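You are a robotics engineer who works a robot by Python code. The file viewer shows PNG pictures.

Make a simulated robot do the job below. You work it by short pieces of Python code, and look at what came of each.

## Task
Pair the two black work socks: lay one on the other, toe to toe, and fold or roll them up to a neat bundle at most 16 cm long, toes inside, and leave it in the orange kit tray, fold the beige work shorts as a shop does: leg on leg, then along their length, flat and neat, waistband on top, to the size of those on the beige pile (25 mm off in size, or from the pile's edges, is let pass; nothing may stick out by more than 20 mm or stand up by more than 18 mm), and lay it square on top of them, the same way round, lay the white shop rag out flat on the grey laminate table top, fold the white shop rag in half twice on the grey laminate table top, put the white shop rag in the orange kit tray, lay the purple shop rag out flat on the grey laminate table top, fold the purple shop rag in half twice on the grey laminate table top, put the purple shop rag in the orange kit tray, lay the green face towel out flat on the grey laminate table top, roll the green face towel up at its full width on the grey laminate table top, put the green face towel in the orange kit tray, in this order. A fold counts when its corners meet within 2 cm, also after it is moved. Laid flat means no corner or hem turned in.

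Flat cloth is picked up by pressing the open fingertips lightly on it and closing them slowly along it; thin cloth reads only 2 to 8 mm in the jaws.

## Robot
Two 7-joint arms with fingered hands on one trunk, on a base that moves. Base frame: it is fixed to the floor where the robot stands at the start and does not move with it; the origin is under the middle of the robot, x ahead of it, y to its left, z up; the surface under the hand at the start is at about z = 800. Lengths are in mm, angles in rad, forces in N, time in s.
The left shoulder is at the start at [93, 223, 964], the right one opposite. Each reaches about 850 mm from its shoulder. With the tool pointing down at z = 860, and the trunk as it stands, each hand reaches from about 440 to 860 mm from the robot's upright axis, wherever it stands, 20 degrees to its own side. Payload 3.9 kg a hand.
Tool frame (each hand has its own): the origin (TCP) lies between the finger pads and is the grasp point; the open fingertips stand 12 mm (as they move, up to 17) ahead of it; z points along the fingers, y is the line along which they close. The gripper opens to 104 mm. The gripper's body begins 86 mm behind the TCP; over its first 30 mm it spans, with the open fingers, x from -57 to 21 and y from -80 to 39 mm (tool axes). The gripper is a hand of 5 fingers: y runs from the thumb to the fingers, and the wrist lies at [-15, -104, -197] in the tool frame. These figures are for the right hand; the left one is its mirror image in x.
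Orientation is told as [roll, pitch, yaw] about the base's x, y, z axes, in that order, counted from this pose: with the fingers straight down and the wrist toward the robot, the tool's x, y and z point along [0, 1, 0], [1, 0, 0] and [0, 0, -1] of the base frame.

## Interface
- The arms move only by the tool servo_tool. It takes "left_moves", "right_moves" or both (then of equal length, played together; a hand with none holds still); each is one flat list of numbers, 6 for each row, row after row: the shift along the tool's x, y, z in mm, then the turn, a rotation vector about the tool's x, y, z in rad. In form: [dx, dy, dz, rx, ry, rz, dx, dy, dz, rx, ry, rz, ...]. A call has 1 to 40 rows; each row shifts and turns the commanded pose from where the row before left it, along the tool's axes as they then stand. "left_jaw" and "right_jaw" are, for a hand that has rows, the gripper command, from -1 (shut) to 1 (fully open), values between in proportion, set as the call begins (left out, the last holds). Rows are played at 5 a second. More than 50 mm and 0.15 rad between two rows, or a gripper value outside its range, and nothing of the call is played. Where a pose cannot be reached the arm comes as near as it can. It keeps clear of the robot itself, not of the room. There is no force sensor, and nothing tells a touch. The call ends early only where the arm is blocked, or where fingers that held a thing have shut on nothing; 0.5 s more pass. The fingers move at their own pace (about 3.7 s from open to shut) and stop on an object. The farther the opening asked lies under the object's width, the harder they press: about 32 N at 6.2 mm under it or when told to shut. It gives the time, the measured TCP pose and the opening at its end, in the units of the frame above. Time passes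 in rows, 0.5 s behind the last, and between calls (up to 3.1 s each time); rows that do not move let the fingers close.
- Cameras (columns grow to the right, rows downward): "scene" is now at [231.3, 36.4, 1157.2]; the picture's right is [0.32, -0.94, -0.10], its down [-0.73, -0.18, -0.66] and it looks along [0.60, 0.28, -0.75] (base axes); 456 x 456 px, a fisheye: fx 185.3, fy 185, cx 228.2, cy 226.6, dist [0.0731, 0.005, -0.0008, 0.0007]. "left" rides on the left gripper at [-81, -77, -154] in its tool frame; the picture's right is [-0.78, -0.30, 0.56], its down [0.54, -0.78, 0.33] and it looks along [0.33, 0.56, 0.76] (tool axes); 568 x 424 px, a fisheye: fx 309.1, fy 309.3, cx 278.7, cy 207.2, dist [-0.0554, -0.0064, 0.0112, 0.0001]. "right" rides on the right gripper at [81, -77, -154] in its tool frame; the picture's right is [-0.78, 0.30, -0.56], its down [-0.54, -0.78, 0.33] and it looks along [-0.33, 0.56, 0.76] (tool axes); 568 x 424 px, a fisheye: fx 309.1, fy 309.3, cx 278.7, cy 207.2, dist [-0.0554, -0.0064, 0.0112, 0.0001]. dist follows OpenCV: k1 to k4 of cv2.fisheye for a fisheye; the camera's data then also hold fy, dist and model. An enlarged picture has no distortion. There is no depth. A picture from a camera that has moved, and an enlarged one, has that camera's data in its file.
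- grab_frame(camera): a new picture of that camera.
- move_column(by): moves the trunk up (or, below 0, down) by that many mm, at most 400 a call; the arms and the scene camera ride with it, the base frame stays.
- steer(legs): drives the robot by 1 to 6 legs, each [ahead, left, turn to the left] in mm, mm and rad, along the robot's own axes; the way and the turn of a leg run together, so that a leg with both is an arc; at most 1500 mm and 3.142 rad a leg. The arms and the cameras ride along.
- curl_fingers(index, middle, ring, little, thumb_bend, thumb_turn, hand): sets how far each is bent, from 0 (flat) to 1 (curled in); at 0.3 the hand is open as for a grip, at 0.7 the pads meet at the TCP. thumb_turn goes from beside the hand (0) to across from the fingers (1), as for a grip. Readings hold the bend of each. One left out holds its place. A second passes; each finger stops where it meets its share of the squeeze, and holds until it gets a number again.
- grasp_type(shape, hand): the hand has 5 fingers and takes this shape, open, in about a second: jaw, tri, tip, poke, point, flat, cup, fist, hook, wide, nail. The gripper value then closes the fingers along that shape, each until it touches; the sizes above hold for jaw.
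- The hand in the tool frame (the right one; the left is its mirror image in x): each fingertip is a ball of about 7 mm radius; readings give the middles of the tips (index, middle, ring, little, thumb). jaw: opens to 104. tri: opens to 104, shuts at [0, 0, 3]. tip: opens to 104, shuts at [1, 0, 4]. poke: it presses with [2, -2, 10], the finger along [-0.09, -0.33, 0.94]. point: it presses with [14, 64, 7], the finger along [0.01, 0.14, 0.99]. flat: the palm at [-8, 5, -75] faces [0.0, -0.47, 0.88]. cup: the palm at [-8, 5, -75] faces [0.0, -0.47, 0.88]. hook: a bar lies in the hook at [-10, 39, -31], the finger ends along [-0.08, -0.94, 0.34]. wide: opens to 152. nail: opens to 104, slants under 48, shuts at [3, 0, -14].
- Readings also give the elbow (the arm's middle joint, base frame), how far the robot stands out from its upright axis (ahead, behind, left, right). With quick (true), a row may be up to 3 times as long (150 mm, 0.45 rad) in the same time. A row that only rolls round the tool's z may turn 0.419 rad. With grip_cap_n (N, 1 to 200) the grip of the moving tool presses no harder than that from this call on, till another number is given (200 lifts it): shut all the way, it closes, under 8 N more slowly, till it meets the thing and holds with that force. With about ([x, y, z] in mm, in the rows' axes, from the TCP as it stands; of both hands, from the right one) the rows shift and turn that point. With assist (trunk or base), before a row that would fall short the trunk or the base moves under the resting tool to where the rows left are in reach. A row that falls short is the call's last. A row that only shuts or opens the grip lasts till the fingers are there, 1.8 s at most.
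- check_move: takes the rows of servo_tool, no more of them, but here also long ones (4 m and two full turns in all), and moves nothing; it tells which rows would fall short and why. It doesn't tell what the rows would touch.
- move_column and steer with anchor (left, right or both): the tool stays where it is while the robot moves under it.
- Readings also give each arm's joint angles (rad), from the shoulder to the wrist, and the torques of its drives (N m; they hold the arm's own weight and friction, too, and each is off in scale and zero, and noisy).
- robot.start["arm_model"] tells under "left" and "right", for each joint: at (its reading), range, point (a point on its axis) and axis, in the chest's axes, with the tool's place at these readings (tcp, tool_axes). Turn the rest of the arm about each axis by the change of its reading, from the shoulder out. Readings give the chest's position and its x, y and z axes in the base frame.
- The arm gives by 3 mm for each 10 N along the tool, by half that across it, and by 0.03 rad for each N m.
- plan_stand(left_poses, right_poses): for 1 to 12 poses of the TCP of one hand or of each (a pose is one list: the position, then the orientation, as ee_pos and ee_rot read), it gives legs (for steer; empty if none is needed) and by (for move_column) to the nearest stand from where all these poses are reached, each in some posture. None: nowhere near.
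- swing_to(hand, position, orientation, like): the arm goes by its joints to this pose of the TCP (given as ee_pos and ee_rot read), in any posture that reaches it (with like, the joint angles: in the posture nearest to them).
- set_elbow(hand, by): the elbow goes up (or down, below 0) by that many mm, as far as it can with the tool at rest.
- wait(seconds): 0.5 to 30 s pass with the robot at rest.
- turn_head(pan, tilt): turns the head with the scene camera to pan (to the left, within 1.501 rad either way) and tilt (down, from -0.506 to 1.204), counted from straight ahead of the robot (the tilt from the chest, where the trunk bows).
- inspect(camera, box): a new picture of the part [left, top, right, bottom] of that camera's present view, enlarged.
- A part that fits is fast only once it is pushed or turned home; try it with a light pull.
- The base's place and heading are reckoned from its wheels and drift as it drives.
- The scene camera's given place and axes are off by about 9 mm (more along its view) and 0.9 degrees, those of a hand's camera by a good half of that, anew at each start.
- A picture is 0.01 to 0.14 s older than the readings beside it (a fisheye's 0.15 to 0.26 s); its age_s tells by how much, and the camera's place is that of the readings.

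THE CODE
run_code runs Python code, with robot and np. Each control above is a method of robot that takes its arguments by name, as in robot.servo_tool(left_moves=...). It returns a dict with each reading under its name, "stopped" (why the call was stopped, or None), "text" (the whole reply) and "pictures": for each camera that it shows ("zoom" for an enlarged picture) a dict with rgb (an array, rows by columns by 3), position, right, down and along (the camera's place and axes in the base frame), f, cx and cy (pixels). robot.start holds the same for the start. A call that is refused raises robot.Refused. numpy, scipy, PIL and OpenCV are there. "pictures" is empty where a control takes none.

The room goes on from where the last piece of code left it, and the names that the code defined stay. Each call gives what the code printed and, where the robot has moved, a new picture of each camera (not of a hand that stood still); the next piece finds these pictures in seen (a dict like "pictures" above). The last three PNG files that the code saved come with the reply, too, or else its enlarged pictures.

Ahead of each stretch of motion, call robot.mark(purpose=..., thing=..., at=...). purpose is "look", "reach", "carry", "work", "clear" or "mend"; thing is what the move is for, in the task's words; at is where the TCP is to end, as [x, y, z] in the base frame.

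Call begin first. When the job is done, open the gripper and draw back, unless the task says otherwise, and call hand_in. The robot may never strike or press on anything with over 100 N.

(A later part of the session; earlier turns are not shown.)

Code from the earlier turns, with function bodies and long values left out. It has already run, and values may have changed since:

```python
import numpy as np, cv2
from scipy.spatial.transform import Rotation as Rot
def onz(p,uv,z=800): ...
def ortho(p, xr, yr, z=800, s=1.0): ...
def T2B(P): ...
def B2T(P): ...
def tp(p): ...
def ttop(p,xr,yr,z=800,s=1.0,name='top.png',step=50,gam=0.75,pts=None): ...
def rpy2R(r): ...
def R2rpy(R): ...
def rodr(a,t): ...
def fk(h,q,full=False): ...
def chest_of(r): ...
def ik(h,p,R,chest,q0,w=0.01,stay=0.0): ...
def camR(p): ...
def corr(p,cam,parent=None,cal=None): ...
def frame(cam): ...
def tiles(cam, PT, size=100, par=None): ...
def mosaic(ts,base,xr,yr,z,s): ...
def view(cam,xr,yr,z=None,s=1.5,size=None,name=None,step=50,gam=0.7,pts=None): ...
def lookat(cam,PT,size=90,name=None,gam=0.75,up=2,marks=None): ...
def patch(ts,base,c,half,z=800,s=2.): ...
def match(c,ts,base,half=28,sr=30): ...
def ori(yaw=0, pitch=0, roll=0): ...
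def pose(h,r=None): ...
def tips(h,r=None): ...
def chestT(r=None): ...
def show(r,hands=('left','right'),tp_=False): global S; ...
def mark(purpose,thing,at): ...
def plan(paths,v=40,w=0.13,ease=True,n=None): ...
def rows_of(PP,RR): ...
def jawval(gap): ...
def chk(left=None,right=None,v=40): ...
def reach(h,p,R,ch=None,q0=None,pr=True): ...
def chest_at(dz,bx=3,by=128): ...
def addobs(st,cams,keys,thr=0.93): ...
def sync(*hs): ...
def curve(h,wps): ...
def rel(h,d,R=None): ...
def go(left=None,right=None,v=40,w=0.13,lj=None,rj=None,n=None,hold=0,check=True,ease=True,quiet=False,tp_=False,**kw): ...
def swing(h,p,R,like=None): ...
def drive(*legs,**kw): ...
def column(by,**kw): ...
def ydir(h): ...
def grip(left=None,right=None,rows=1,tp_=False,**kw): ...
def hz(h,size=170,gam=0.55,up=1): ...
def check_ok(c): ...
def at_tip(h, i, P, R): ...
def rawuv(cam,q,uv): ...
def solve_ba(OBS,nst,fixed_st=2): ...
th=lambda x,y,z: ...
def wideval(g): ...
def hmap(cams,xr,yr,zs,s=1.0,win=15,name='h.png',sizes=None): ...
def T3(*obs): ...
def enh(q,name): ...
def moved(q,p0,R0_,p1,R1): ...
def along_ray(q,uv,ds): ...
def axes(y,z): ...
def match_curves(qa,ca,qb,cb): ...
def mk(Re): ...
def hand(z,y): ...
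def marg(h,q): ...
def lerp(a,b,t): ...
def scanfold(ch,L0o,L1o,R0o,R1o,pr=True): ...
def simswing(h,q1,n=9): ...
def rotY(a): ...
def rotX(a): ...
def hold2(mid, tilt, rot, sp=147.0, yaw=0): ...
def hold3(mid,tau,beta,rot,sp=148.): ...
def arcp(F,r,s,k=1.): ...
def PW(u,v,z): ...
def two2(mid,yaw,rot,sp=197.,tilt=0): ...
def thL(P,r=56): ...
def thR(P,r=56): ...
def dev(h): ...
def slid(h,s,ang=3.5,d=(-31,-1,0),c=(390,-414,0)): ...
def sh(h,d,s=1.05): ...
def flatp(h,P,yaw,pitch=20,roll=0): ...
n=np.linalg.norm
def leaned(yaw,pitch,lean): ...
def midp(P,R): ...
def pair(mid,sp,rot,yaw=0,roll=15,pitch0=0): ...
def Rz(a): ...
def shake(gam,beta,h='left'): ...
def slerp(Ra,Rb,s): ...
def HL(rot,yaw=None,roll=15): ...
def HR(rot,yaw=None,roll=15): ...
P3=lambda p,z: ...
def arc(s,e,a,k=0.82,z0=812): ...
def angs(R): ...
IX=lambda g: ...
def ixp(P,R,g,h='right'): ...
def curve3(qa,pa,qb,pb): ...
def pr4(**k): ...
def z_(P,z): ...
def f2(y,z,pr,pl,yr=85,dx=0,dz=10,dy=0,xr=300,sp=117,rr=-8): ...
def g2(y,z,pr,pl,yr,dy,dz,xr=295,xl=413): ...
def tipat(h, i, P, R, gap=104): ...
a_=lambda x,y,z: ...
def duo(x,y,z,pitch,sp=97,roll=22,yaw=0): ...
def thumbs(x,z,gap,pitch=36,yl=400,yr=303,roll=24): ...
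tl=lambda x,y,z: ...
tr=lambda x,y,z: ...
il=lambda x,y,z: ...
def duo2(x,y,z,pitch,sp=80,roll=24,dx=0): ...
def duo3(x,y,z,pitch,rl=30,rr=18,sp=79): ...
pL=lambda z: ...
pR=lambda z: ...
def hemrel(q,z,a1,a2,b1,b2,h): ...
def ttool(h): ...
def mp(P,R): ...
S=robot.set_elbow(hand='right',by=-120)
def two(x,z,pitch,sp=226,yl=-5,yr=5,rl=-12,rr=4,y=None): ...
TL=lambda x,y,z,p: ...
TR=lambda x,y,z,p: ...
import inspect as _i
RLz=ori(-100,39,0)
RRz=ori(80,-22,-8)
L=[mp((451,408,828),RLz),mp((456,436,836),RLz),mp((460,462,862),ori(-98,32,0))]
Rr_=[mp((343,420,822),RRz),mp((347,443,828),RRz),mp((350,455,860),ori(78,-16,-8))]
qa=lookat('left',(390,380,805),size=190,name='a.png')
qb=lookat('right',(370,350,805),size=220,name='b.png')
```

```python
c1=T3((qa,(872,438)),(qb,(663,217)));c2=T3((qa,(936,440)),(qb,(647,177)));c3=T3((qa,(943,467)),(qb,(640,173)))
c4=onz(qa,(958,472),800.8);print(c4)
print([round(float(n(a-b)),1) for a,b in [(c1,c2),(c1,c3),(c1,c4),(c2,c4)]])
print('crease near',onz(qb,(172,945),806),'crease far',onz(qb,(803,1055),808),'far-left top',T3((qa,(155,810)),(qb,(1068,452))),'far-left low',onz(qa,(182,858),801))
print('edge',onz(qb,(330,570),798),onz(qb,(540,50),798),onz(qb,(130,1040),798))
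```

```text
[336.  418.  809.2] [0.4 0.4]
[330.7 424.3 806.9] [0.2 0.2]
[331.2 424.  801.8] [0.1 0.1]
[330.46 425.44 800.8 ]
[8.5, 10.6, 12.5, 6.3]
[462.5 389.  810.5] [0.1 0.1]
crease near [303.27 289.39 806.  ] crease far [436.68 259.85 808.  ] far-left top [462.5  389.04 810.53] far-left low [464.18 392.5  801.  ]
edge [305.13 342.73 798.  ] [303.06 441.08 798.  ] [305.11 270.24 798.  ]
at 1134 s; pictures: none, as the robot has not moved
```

```python
RdL=ori(0,30,-22);RdR=ori(0,30,22)
iL0,iR0=np.array([355.,395.]),np.array([343.,319.])
L=[mp((440,490,885),ori(-75,30,-4)),mp((400,480,885),ori(-45,30,-12)),mp((350,440,860),ori(-15,30,-20)),tipat('left',0,(iL0[0]-2,iL0[1]+2,842),RdL,66),tipat('left',0,(*iL0,824),RdL,66)]
Rr_=[mp((340,390,885),ori(62,-4,-2)),mp((325,335,880),ori(38,12,8)),mp((312,315,855),ori(14,25,17)),tipat('right',0,(iR0[0]-2,iR0[1]-2,842),RdR,66),tipat('right',0,(*iR0,824),RdR,66)]
print(chk(left=L,right=Rr_)['text'][:1500])
q=np.array(S['right_joint angles'])
for p,R in Rr_: q=reach('right',p,R,chest_at(100,-117,278),q0=q)[0]
print(robot.start['arm_model']['right'].keys() if isinstance(robot.start['arm_model']['right'],dict) else type(robot.start['arm_model']['right']))
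```

```text
right hand would fall short: row 6, 7, 8, 9, 10, 11, 12, 13 (row 6: the arm would meet the robot's body; short by 6.0 mm and 0.052 rad; another posture of the arm reaches the last pose; with assist the robot looks for a place from which the rows are in reach)
left fingertips at the last pose, as now bent (base frame): [[180.0, 487.0, 808.0], [134.0, 499.0, 836.0], [125.0, 516.0, 836.0], [119.0, 527.0, 837.0], [154.0, 479.0, 793.0]]
right fingertips at the last pose, as now bent (base frame): [[195.0, 408.0, 812.0], [169.0, 370.0, 841.0], [172.0, 351.0, 840.0], [174.0, 338.0, 841.0], [170.0, 398.0, 797.0]]
right [340. 390. 888.] [62. -4. -2.] q [ 0.93 -0.28 -0.57  1.7  -2.7   1.9   2.97] err 0.1 0.0 el [168. 155. 868.]
right [325. 334. 883.] [38. 12.  8.] q [ 0.55 -0.29 -0.3   2.11 -2.83  1.78  2.97] err 14.9 0.09 el [ 77. 152. 798.]
right [311. 314. 858.] [14. 25. 17.] q [ 0.1  -0.28 -0.22  2.32 -2.83  1.28  2.97] err 30.8 0.17 el [-58. 149. 763.]
right [305. 313. 824.] [ 0. 30. 22.] q [-0.26 -0.37 -0.26  2.28 -2.83  0.76  2.8 ] err 34.9 0.18 el [-164.  177.  791.]
right [307. 315. 806.] [ 0. 30. 22.] q [-0.27 -0.37 -0.26  2.23 -2.83  0.71  2.79] err 31.7 0.17 el [-167.  177.  792.]
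dict_keys(['at', 'range', 'point', 'axis', 'slides', 'tcp', 'tool_axes'])
at 1134 s; pictures: scene
```

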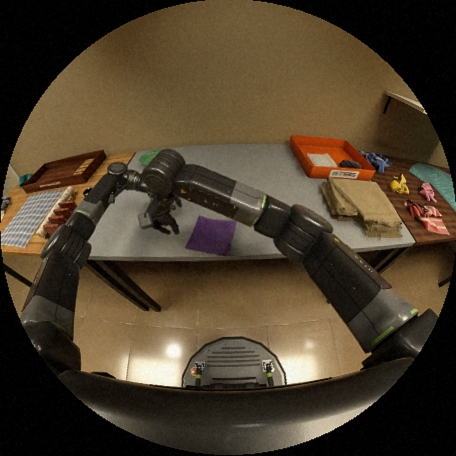

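```python
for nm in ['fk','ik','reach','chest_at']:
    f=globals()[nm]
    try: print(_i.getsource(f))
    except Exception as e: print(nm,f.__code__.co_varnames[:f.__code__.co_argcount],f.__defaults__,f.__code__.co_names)
print(robot.start['arm_model']['right']['range'])
opts={
'a':[mp((340,380,895),ori(80,0,-6)),mp((320,290,895),ori(76,26,-4)),mp((305,270,885),ori(55,42,4)),mp((300,290,865),ori(25,40,14)),tipat('right',0,(iR0[0]-2,iR0[1]-2,842),RdR,66),tipat('right',0,(*iR0,824),RdR,66)],
'b':[mp((340,380,895),ori(80,5,0)),mp((320,310,890),ori(72,32,10)),mp((305,295,875),ori(45,44,18)),mp((300,305,855),ori(18,38,22)),tipat('right',0,(iR0[0]-2,iR0[1]-2,842),RdR,66),tipat('right',0,(*iR0,824),RdR,66)],
'c':[mp((335,360,895),ori(82,2,-8)),mp((315,240,885),ori(80,26,-8)),mp((305,220,870),ori(58,36,-4)),mp((300,265,860),ori(25,36,10)),tipat('right',0,(iR0[0]-2,iR0[1]-2,842),RdR,66),tipat('right',0,(*iR0,824),RdR,66)]}
for k,v in opts.items(): print(k,chk(right=v)['text'][:230])
```

```text
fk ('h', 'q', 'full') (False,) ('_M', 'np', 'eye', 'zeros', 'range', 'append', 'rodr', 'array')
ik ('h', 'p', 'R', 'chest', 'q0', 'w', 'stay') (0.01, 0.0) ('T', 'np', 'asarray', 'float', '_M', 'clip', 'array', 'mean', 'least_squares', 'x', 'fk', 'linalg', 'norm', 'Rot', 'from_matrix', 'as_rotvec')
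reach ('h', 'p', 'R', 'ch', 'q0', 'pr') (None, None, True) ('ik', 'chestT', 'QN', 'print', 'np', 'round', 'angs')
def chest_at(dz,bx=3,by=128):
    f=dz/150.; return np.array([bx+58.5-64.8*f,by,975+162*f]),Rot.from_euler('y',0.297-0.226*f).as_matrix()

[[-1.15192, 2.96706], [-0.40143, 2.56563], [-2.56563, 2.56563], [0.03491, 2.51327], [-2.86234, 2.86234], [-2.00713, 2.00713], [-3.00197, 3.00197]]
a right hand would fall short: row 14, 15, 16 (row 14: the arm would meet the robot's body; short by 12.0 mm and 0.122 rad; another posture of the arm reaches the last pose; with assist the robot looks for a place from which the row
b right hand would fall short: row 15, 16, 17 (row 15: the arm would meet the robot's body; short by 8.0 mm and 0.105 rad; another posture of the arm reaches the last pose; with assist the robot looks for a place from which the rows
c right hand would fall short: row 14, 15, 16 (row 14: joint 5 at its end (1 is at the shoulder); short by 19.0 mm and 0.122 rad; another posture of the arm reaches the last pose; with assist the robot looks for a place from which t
at 1134 s; pictures: scene
```

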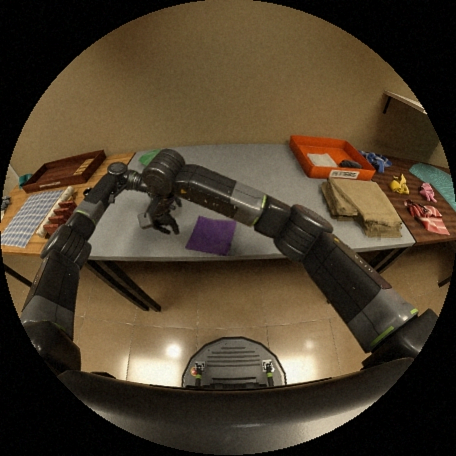

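```python
ch=chestT()
def fkT(h,q):
    o=fk(h,q); p,R=o[0],o[1]
    return ch[0]+ch[1]@p, ch[1]@R
q0=np.array(S['right_joint angles']); print(fkT('right',q0)[0],pose('right')[0])
qs=reach('right',*mp((335,385,915),ori(72,-8,-6)),ch,q0=q0)[0]
qe=reach('right',*mp((300,295,885),ori(4,28,20)),ch,q0=np.array([0.92,0.97,-1.58,2.37,-0.56,-1.18,1.87]))[0]
pts=np.array([[0,20,10],[0,-20,10],[-58,40,-40],[81,-77,-154],[-15,-104,-197],[-58,-68,-129]])
for t in np.linspace(0,1,11):
    p,R=fkT('right',qs+(qe-qs)*t); P_=p+pts@R.T
    print(round(t,1),p.round(),'minz',P_[:,2].min().round(),'maxy',P_[:,1].max().round(),'cam',P_[3].round())
```

```text
[350.02 454.15 866.16] [350.91 455.66 864.5 ]
right [335. 386. 918.] [72. -8. -6.] q [ 1.1  -0.18 -0.68  1.65 -2.45  1.9   2.97] err 0.1 0.0 el [206. 126. 914.]
right [299. 294. 888.] [ 4. 28. 20.] q [ 0.65  0.34 -0.98  2.43 -0.16 -1.52  1.1 ] err 0.1 0.0 el [ 99. -38. 813.]
0.0 [335. 386. 918.] minz 906.0 maxy 413.0 cam [ 226.  362. 1072.]
0.1 [312. 445. 940.] minz 927.0 maxy 475.0 cam [ 207.  342. 1061.]
0.2 [275. 486. 986.] minz 967.0 maxy 509.0 cam [ 190.  329. 1050.]
0.3 [ 241.  501. 1047.] minz 1026.0 maxy 520.0 cam [ 173.  323. 1045.]
0.4 [ 224.  488. 1109.] minz 1049.0 maxy 503.0 cam [ 156.  322. 1049.]
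0.5 [ 234.  457. 1157.] minz 1052.0 maxy 467.0 cam [ 143.  320. 1061.]
0.6 [ 268.  418. 1173.] minz 1038.0 maxy 431.0 cam [ 139.  318. 1076.]
0.7 [ 311.  383. 1147.] minz 1026.0 maxy 396.0 cam [ 145.  315. 1084.]
0.8 [ 342.  355. 1081.] minz 1015.0 maxy 366.0 cam [ 156.  313. 1076.]
0.9 [341. 328. 987.] minz 967.0 maxy 336.0 cam [ 162.  312. 1048.]
1.0 [299. 294. 888.] minz 870.0 maxy 307.0 cam [ 148.  307. 1004.]
at 1134 s; pictures: none, as the robot has not moved
```

```python
way=[mp((340,385,895),ori(78,2,-6)),mp((322,315,900),ori(68,22,-2)),mp((310,280,895),ori(52,38,4))]
print(chk(right=way)['text'][:200])
q=q0
for p,R in way: q=reach('right',p,R,ch,q0=q)[0]
for qs in (q,reach('right',*way[-1],ch,q0=np.array([1.4,0.8,-1.6,2.2,-2.0,0.4,2.9]))[0]):
  qe=reach('right',*mp((300,295,880),ori(10,30,18)),ch,q0=np.array([1.3,0.7,-1.6,2.37,-0.3,-1.18,1.6]))[0]
  for t in np.linspace(0,1,6):
    p,R=fkT('right',qs+(qe-qs)*t); P_=p+pts@R.T
    print(round(t,1),p.round(),'minz',P_[:,2].min().round(),'maxy',P_[:,1].max().round(),'cam',P_[3].round())
```

```text
every row is in reach
right fingertips at the last pose, as now bent (base frame): [[200.0, 381.0, 905.0], [197.0, 334.0, 933.0], [212.0, 322.0, 936.0], [221.0, 314.0, 941.0], [193.0, 357.0, 887.0]]
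right [340. 385. 898.] [78.  2. -6.] q [ 1.11  0.04 -0.82  1.73 -2.2   1.57  2.97] err 0.0 0.0 el [214.  56. 910.]
right [321. 314. 903.] [68. 22. -2.] q [ 0.7   0.16 -0.46  2.1  -2.25  1.48  2.92] err 0.0 0.0 el [125.  12. 818.]
right [309. 278. 898.] [52. 38.  4.] q [ 0.31  0.04 -0.2   2.31 -2.35  1.3   2.79] err 0.1 0.0 el [ 12.  44. 763.]
right [309. 278. 898.] [52. 38.  4.] q [ 0.31  0.04 -0.2   2.31 -2.35  1.3   2.79] err 0.1 0.0 el [ 12.  44. 763.]
right [299. 294. 883.] [10. 30. 18.] q [ 0.66  0.41 -0.99  2.43 -0.11 -1.41  1.08] err 0.1 0.0 el [ 98. -62. 821.]
0.0 [309. 278. 898.] minz 878.0 maxy 296.0 cam [156. 196. 976.]
0.2 [ 266.  338. 1040.] minz 999.0 maxy 353.0 cam [128. 212. 999.]
0.4 [ 240.  322. 1140.] minz 1008.0 maxy 333.0 cam [ 112.  229. 1035.]
0.6 [ 282.  296. 1151.] minz 1007.0 maxy 311.0 cam [ 119.  245. 1069.]
0.8 [ 331.  303. 1050.] minz 994.0 maxy 315.0 cam [ 144.  271. 1062.]
1.0 [299. 294. 883.] minz 865.0 maxy 301.0 cam [143. 296. 993.]
right [299. 294. 883.] [10. 30. 18.] q [ 0.66  0.41 -0.99  2.43 -0.11 -1.41  1.08] err 0.1 0.0 el [ 98. -62. 821.]
0.0 [309. 278. 898.] minz 878.0 maxy 296.0 cam [156. 196. 976.]
0.2 [ 266.  338. 1040.] minz 999.0 maxy 353.0 cam [128. 212. 999.]
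0.4 [ 240.  322. 1140.] minz 1008.0 maxy 333.0 cam [ 112.  229. 1035.]
0.6 [ 282.  296. 1151.] minz 1007.0 maxy 311.0 cam [ 119.  245. 1069.]
0.8 [ 331.  303. 1050.] minz 994.0 maxy 315.0 cam [ 144.  271. 1062.]
1.0 [299. 294. 883.] minz 865.0 maxy 301.0 cam [143. 296. 993.]
at 1134 s; pictures: scene
```

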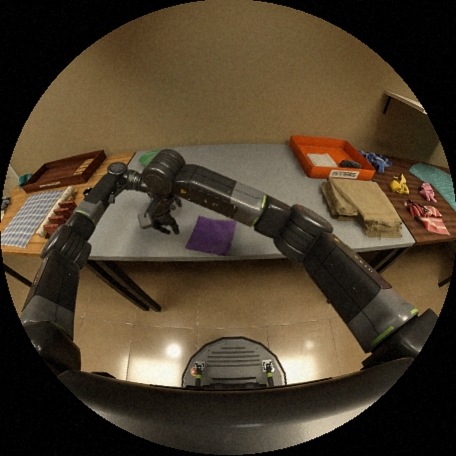

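```python
mark('reach','purple shop rag, folded packet',(320,300,900))
L=[mp((440,490,885),ori(-72,30,-4)),mp((395,490,885),ori(-40,30,-12))]
Rr_=[mp((340,380,895),ori(80,4,-6)),mp((322,295,900),ori(74,26,-2))]
print(chk(left=L,right=Rr_)['text'][:100])
go(left=L,right=Rr_,hold=1,lj=jawval(66),rj=jawval(66))
qs=np.array(S['right_joint angles'])
qe=reach('right',*mp((300,295,880),ori(10,30,18)),chestT(),q0=np.array([1.3,0.7,-1.6,2.37,-0.3,-1.18,1.6]))[0]
for t in np.linspace(0,1,6):
    p,R=fkT('right',qs+(qe-qs)*t); P_=p+pts@R.T
    print(round(t,1),p.round(),'minz',P_[:,2].min().round(),'maxy',P_[:,1].max().round(),'cam',P_[3].round())
```

```text
every row is in reach
left fingertips at the last pose, as now bent (base frame): [[217.0, 589.0, 89
t 1136.4 stopped None baseT [-117.  278.] 0.012
  left [394.9 490.3 885.4] ypr [-40.   30.4 -12.1] gap 66.3 q [ 1.13  1.26 -1.16  1.9   2.08 -0.4  -0.58] el [  29.  807. 1026.]
  right [322.6 293.5 904.1] ypr [74.2 25.8 -2. ] gap 69.0 q [ 0.81  0.46 -0.6   2.07 -1.94  1.17  2.88] el [134. -81. 860.]
    left stands off its aim by [ 0.8 -1.4 -2.6]
right [299. 294. 883.] [10. 30. 18.] q [ 0.72  0.45 -1.05  2.43 -0.1  -1.41  1.15] err 0.1 0.0 el [110. -72. 836.]
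0.0 [324. 292. 903.] minz 886.0 maxy 314.0 cam [ 204.  186. 1006.]
0.2 [ 268.  361. 1003.] minz 981.0 maxy 381.0 cam [ 167.  200. 1012.]
0.4 [ 258.  364. 1093.] minz 1013.0 maxy 376.0 cam [ 144.  225. 1031.]
0.6 [ 303.  339. 1108.] minz 1003.0 maxy 350.0 cam [ 143.  251. 1054.]
0.8 [ 340.  320. 1021.] minz 982.0 maxy 329.0 cam [ 156.  278. 1046.]
1.0 [300. 294. 882.] minz 863.0 maxy 301.0 cam [145. 297. 992.]
at 1136 s; pictures: scene, right, left
```

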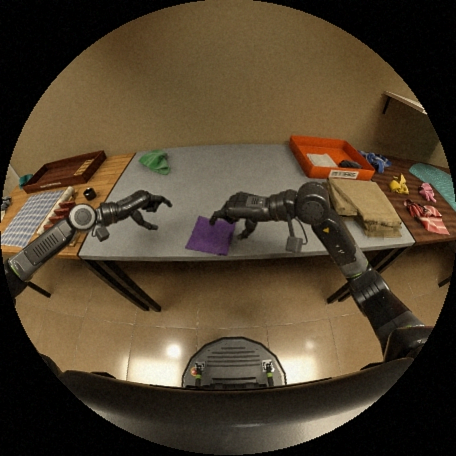

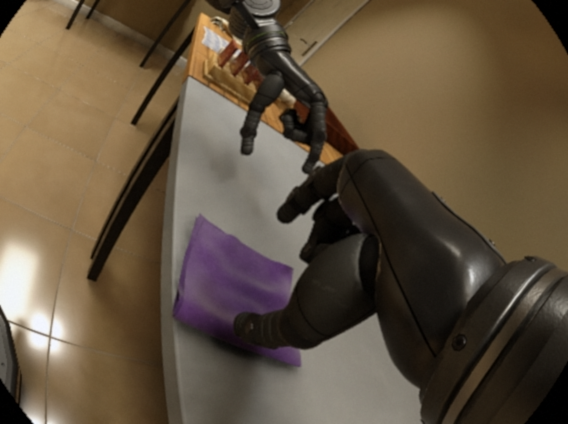

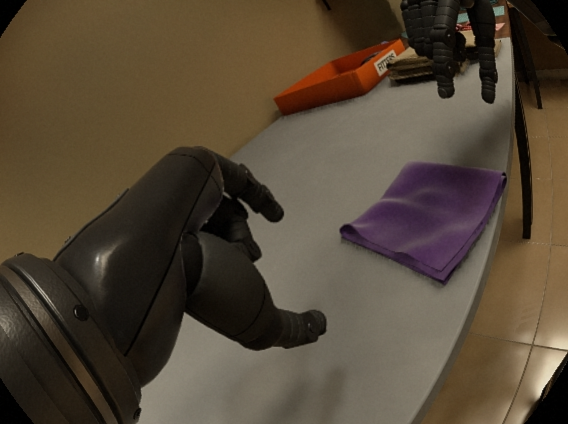

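```python
T2Bm=Rot.from_euler('z',20,degrees=True).as_matrix()
R0b=np.array([[0,1,0],[1,0,0],[0,0,-1.]])
def eerot(R): return Rot.from_matrix(T2Bm@R@R0b.T).as_euler('xyz')
print(eerot(pose('right')[1]),S['right_ee_rot'],T2Bm@pose('right')[0],S['right_ee_pos'])
assert np.allclose(eerot(pose('right')[1]),S['right_ee_rot'],atol=0.02)
def swing(h,pR,like):
    p,R=pR
    r=robot.swing_to(hand=h,position=[float(x) for x in T2Bm@p],orientation=[float(x) for x in eerot(R)],like=[float(x) for x in like])
    S.update(r); sync(); print(r['stopped'],pose(h)[0].round(1),np.round(angs(pose(h)[1]),1),np.round(S[h+'_joint angles'],2),'t',S['time'])
    return r
r=swing('right',mp((302,300,878),ori(6,30,20)),[1.15,0.6,-1.5,2.37,-0.3,-1.3,1.65])
L=[mp((350,440,865),ori(-14,30,-20)),tipat('left',0,(iL0[0]-2,iL0[1]+2,842),RdL,66),tipat('left',0,(*iL0,824),RdL,66)]
Rr_=[mp((303,306,862),ori(3,30,21)),tipat('right',0,(iR0[0]-2,iR0[1]-2,842),RdR,66),tipat('right',0,(*iR0,824),RdR,66)]
print(chk(left=L,right=Rr_)['text'][:400])
```

```text
[-0.04 -0.45  1.64] [-0.035, -0.45, 1.644] [202.8 386.1 904.1] [202.8, 386.1, 904.1]
None [299.8 299.  880.3] [ 6.2 29.7 20. ] [ 1.06  0.53 -1.4   2.42 -0.1  -1.49  1.56] t 1140.2
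every row is in reach
left fingertips at the last pose, as now bent (base frame): [[199.0, 496.0, 822.0], [133.0, 500.0, 839.0], [124.0, 517.0, 838.0], [118.0, 528.0, 840.0], [133.0, 472.0, 782.0]]
right fingertips at the last pose, as now bent (base frame): [[216.0, 415.0, 824.0], [169.0, 369.0, 840.0], [171.0, 350.0, 839.0], [174.0, 338.0, 841.0], [149.0, 390.0, 783.0]]
at 1140 s; pictures: scene, right
```

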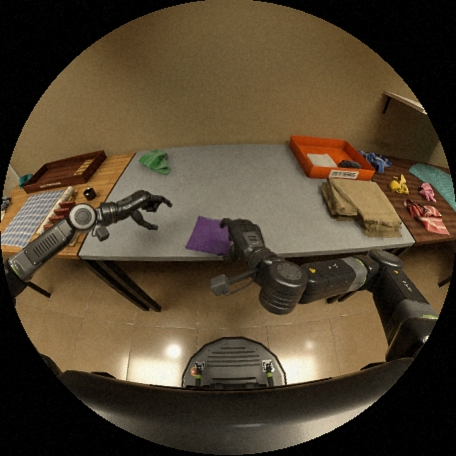

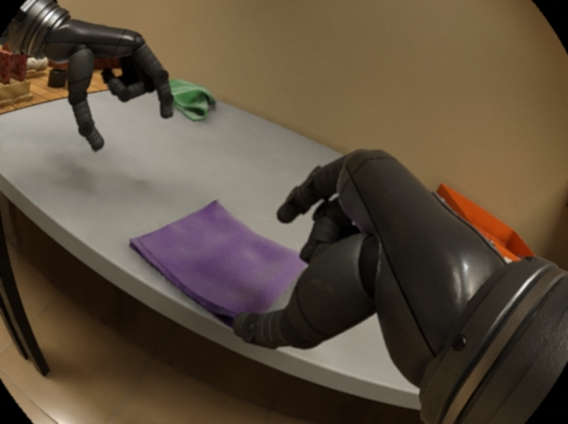

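```python
O=np.array([305.,290.]);uu=np.array([0.19,0.982]);vv=np.array([0.982,-0.19])
O2=np.array([292.,288.]);uu2=np.array([-0.02,1.]);vv2=np.array([1,0.02])
def tf(p): d=p-O; return O2+uu2*(d@uu)+vv2*(d@vv)
iL1,iR1=tf(iL0),tf(iR0);print(iL1,iR1)
Lx=L+[tipat('left',0,(*iL0,809),RdL,66),tipat('left',0,(*iL1,809),RdL,66),thumbs(295,788,60,yl=406,yr=325)[0],thumbs(296,804,60,yl=406,yr=325)[0]]
Rx=Rr_+[tipat('right',0,(*iR0,809),RdR,66),tipat('right',0,(*iR1,809),RdR,66),thumbs(295,788,60,yl=406,yr=325)[1],thumbs(296,804,60,yl=406,yr=325)[1]]
t=chk(left=Lx,right=Rx)['text'];print(t[:300])
if t.startswith('every'):
    mark('reach','purple shop rag, folded packet',(308,316,806))
    go(left=L,right=Rr_,hold=3)
    print(tips('left')[[0,4]],tips('right')[[0,4]])
    qa=lookat('left',(340,400,810),size=130,name='a.png')
    qb=lookat('right',(335,315,810),size=130,name='b.png')
    view('scene',(270,560),(200,500),z=805,s=2.6,name='c.png')
```

```text
[318.9  401.19] [323.09 324.33]
every row is in reach
left fingertips at the last pose, as now bent (base frame): [[200.0, 505.0, 849.0], [133.0, 510.0, 858.0], [124.0, 527.0, 856.0], [118.0, 538.0, 858.0], [138.0, 483.0, 802.0]]
right fingertips at the last pose, as now bent (base frame): [[228.0, 428.0, 850.0], [180.0, 382.0, 85
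t 1143.3 stopped None baseT [-117.  278.] 0.012
  left [320.5 399.5 805.7] ypr [ -0.1  30.1 -21.8] gap 66.3 q [ 0.48  0.96 -0.96  2.37 -0.25 -0.93  1.52] el [  6. 757. 895.]
  right [307.6 314.4 807.1] ypr [ 0.1 30.2 22. ] gap 69.0 q [ 0.92  0.46 -1.52  2.23 -0.36 -1.44  1.69] el [149. -74. 871.]
[[357.13 397.87 822.18]
 [286.28 398.35 782.11]] [[344.12 316.21 824.21]
 [272.8  314.92 783.54]]
at 1143 s; pictures: scene, right, left, a.png, b.png, c.png
```

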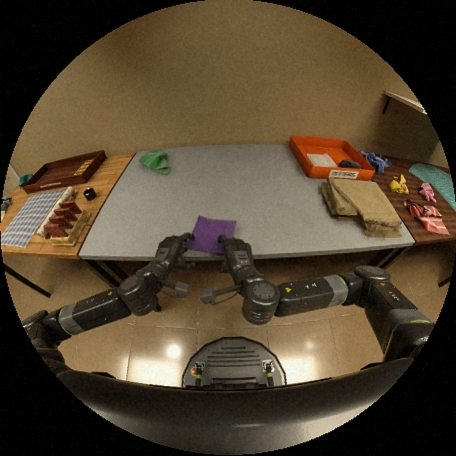

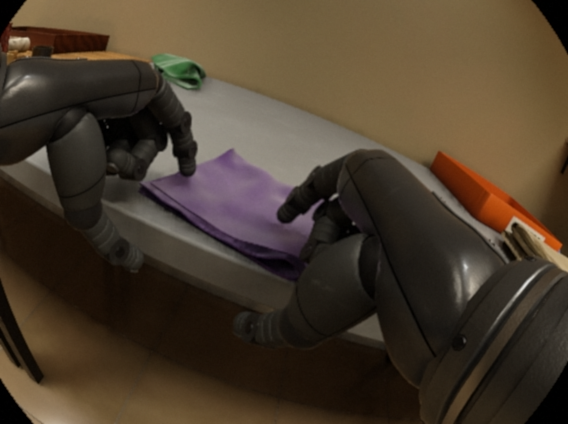

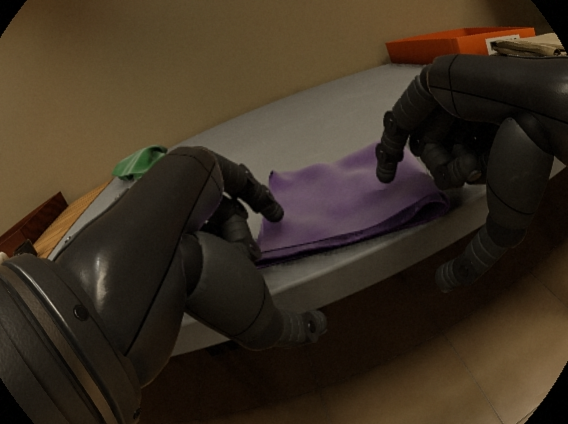

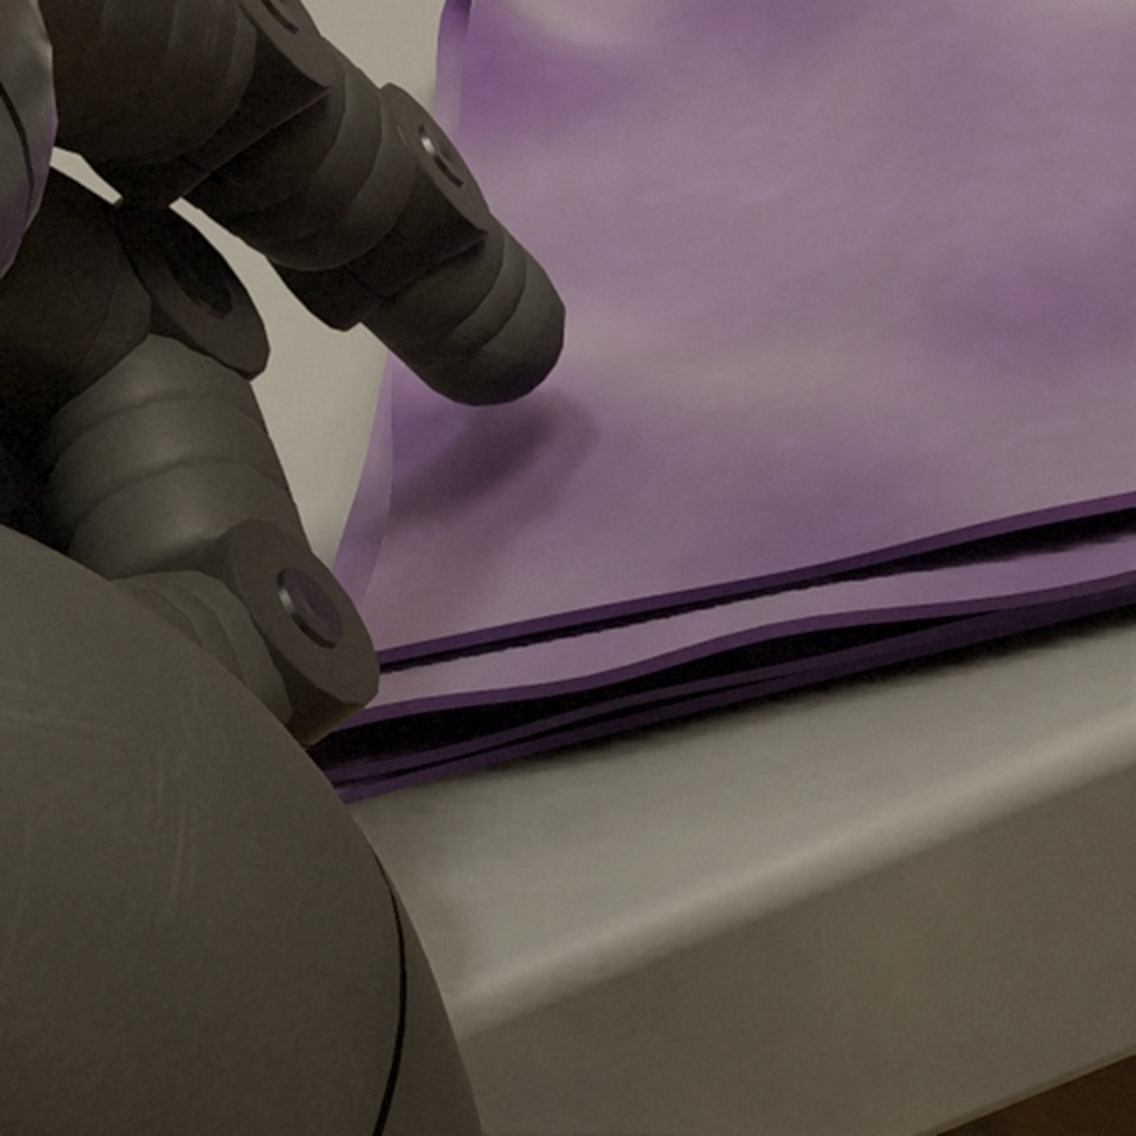

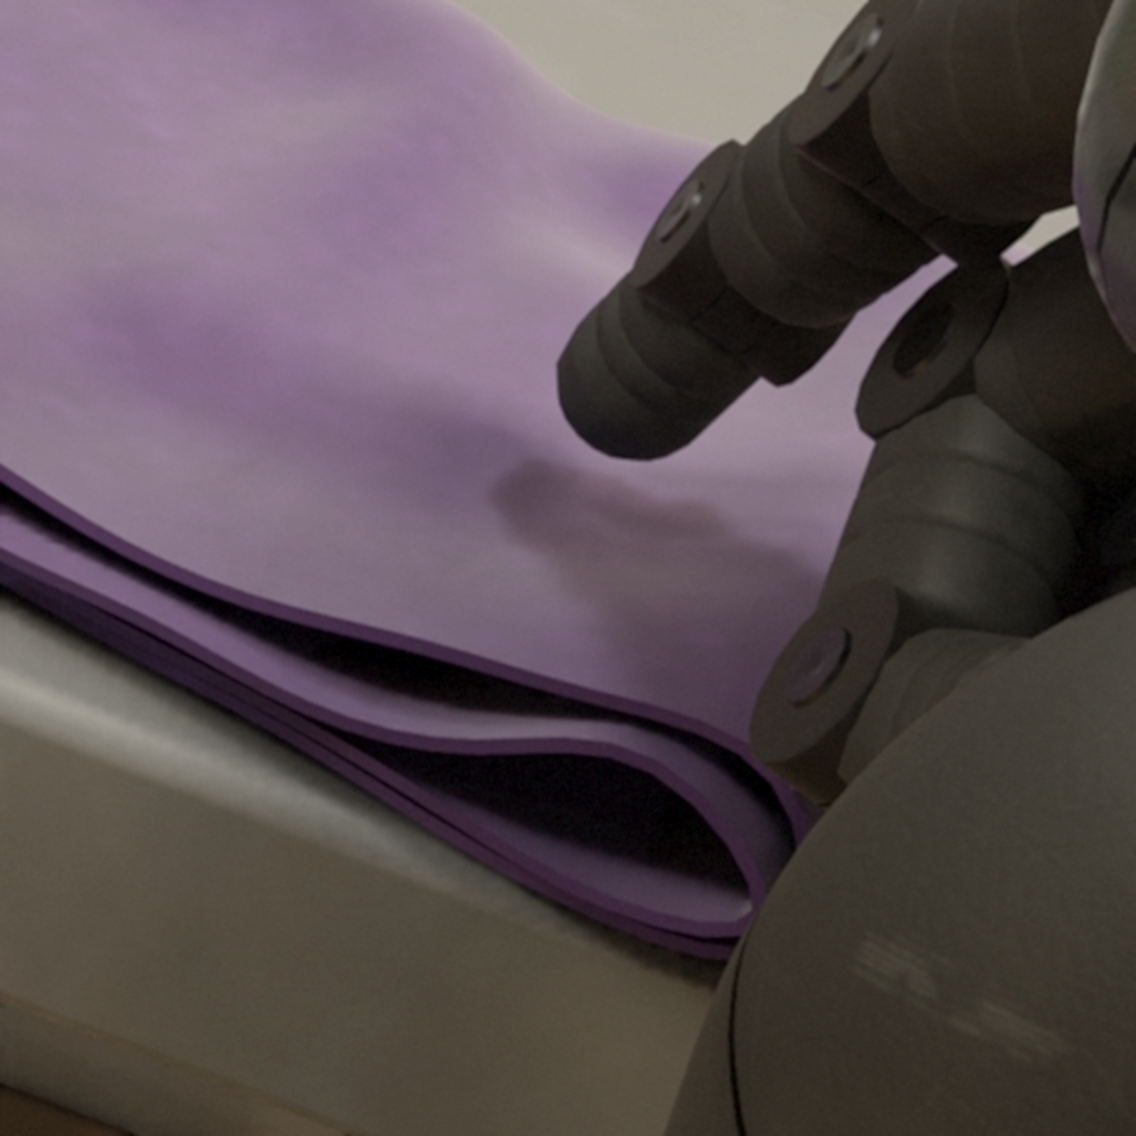

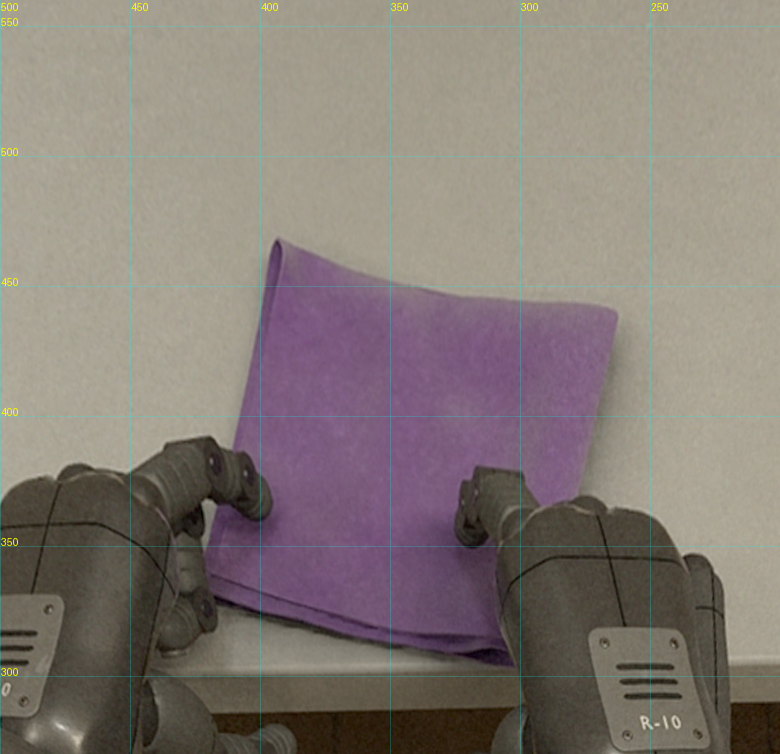

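```python
mark('work','purple shop rag, slide packet to the edge',(288,320,792))
go(left=[tipat('left',0,(*iL0,809.6),RdL,66)],right=[tipat('right',0,(*iR0,808.6),RdR,66)],n=4,hold=1,quiet=True)
print(tips('left')[[0,4]],dev('left')[0],tips('right')[[0,4]],dev('right')[0])
qa=lookat('left',(340,400,810),size=130,name='a.png')
qb=lookat('right',(335,315,810),size=130,name='b.png')
```

```text
[[358.55 398.74 810.39]
 [286.31 398.92 768.7 ]] [1.3 0.8 0.7] [[344.52 315.16 809.68]
 [272.52 314.61 768.77]] [ 0.2 -0.7  1.6]
at 1145 s; pictures: scene, right, left, a.png, b.png
```

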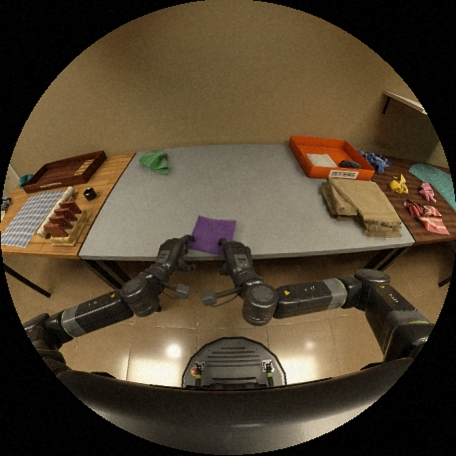

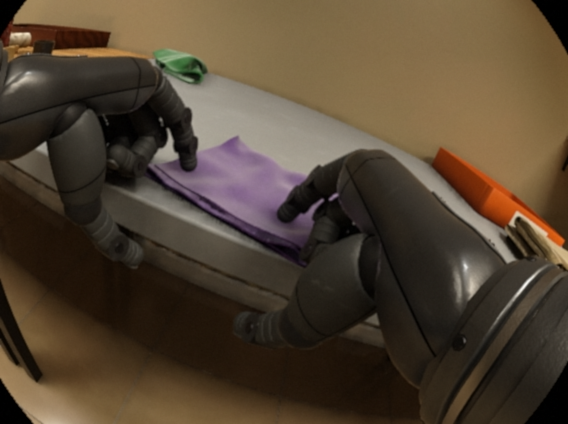

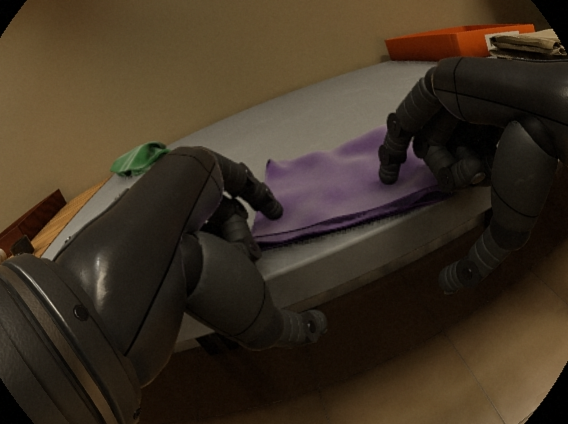

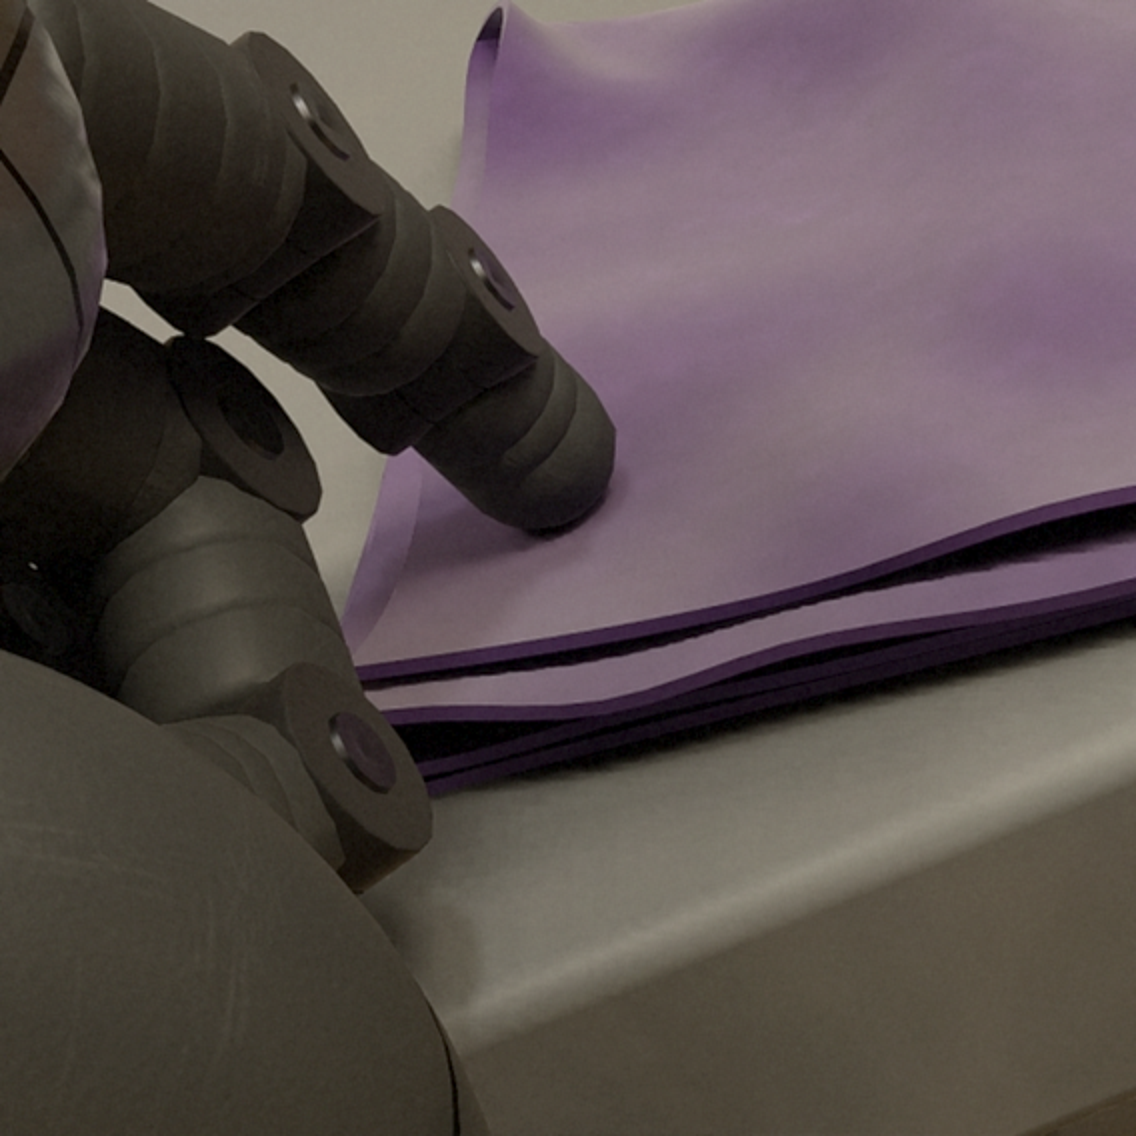

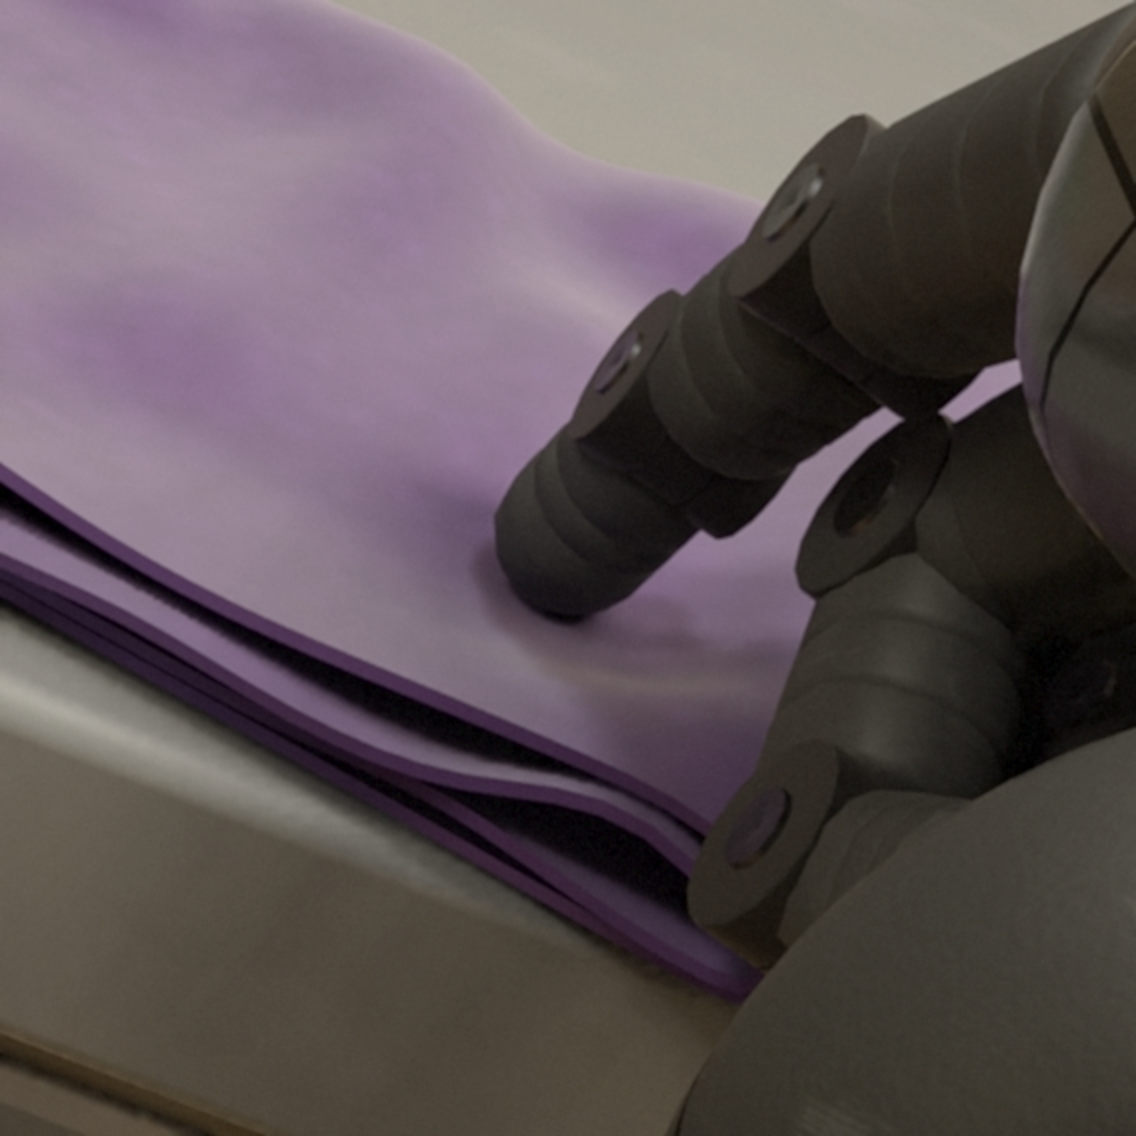

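```python
go(left=[tipat('left',0,(*iL1,809.4),RdL,66)],right=[tipat('right',0,(*iR1,808.6),RdR,66)],n=9,hold=3)
print(tips('left')[[0,4]],dev('left')[0],tips('right')[[0,4]],dev('right')[0])
qa=lookat('left',(305,400,805),size=130,name='a.png')
qb=lookat('right',(305,320,805),size=130,name='b.png')
view('scene',(250,500),(220,490),z=803,s=3,name='c.png')
```

```text
t 1147.7 stopped None baseT [-117.  278.] 0.012
  left [284.1 406.2 793.2] ypr [ -0.   30.5 -21.8] gap 66.8 q [ 0.35  1.01 -0.97  2.43 -0.42 -0.92  1.61] el [-21. 769. 901.]
  right [286.7 319.6 792.7] ypr [ 0.1 30.4 22. ] gap 70.8 q [ 0.87  0.44 -1.57  2.23 -0.44 -1.46  1.71] el [139. -69. 858.]
[[320.74 404.57 810.56]
 [250.06 405.04 769.37]] [1.1 0.8 1.6] [[322.81 321.58 809.41]
 [252.03 320.17 769.  ]] [-0.5 -0.4  1.9]
at 1148 s; pictures: scene, right, left, a.png, b.png, c.png
```

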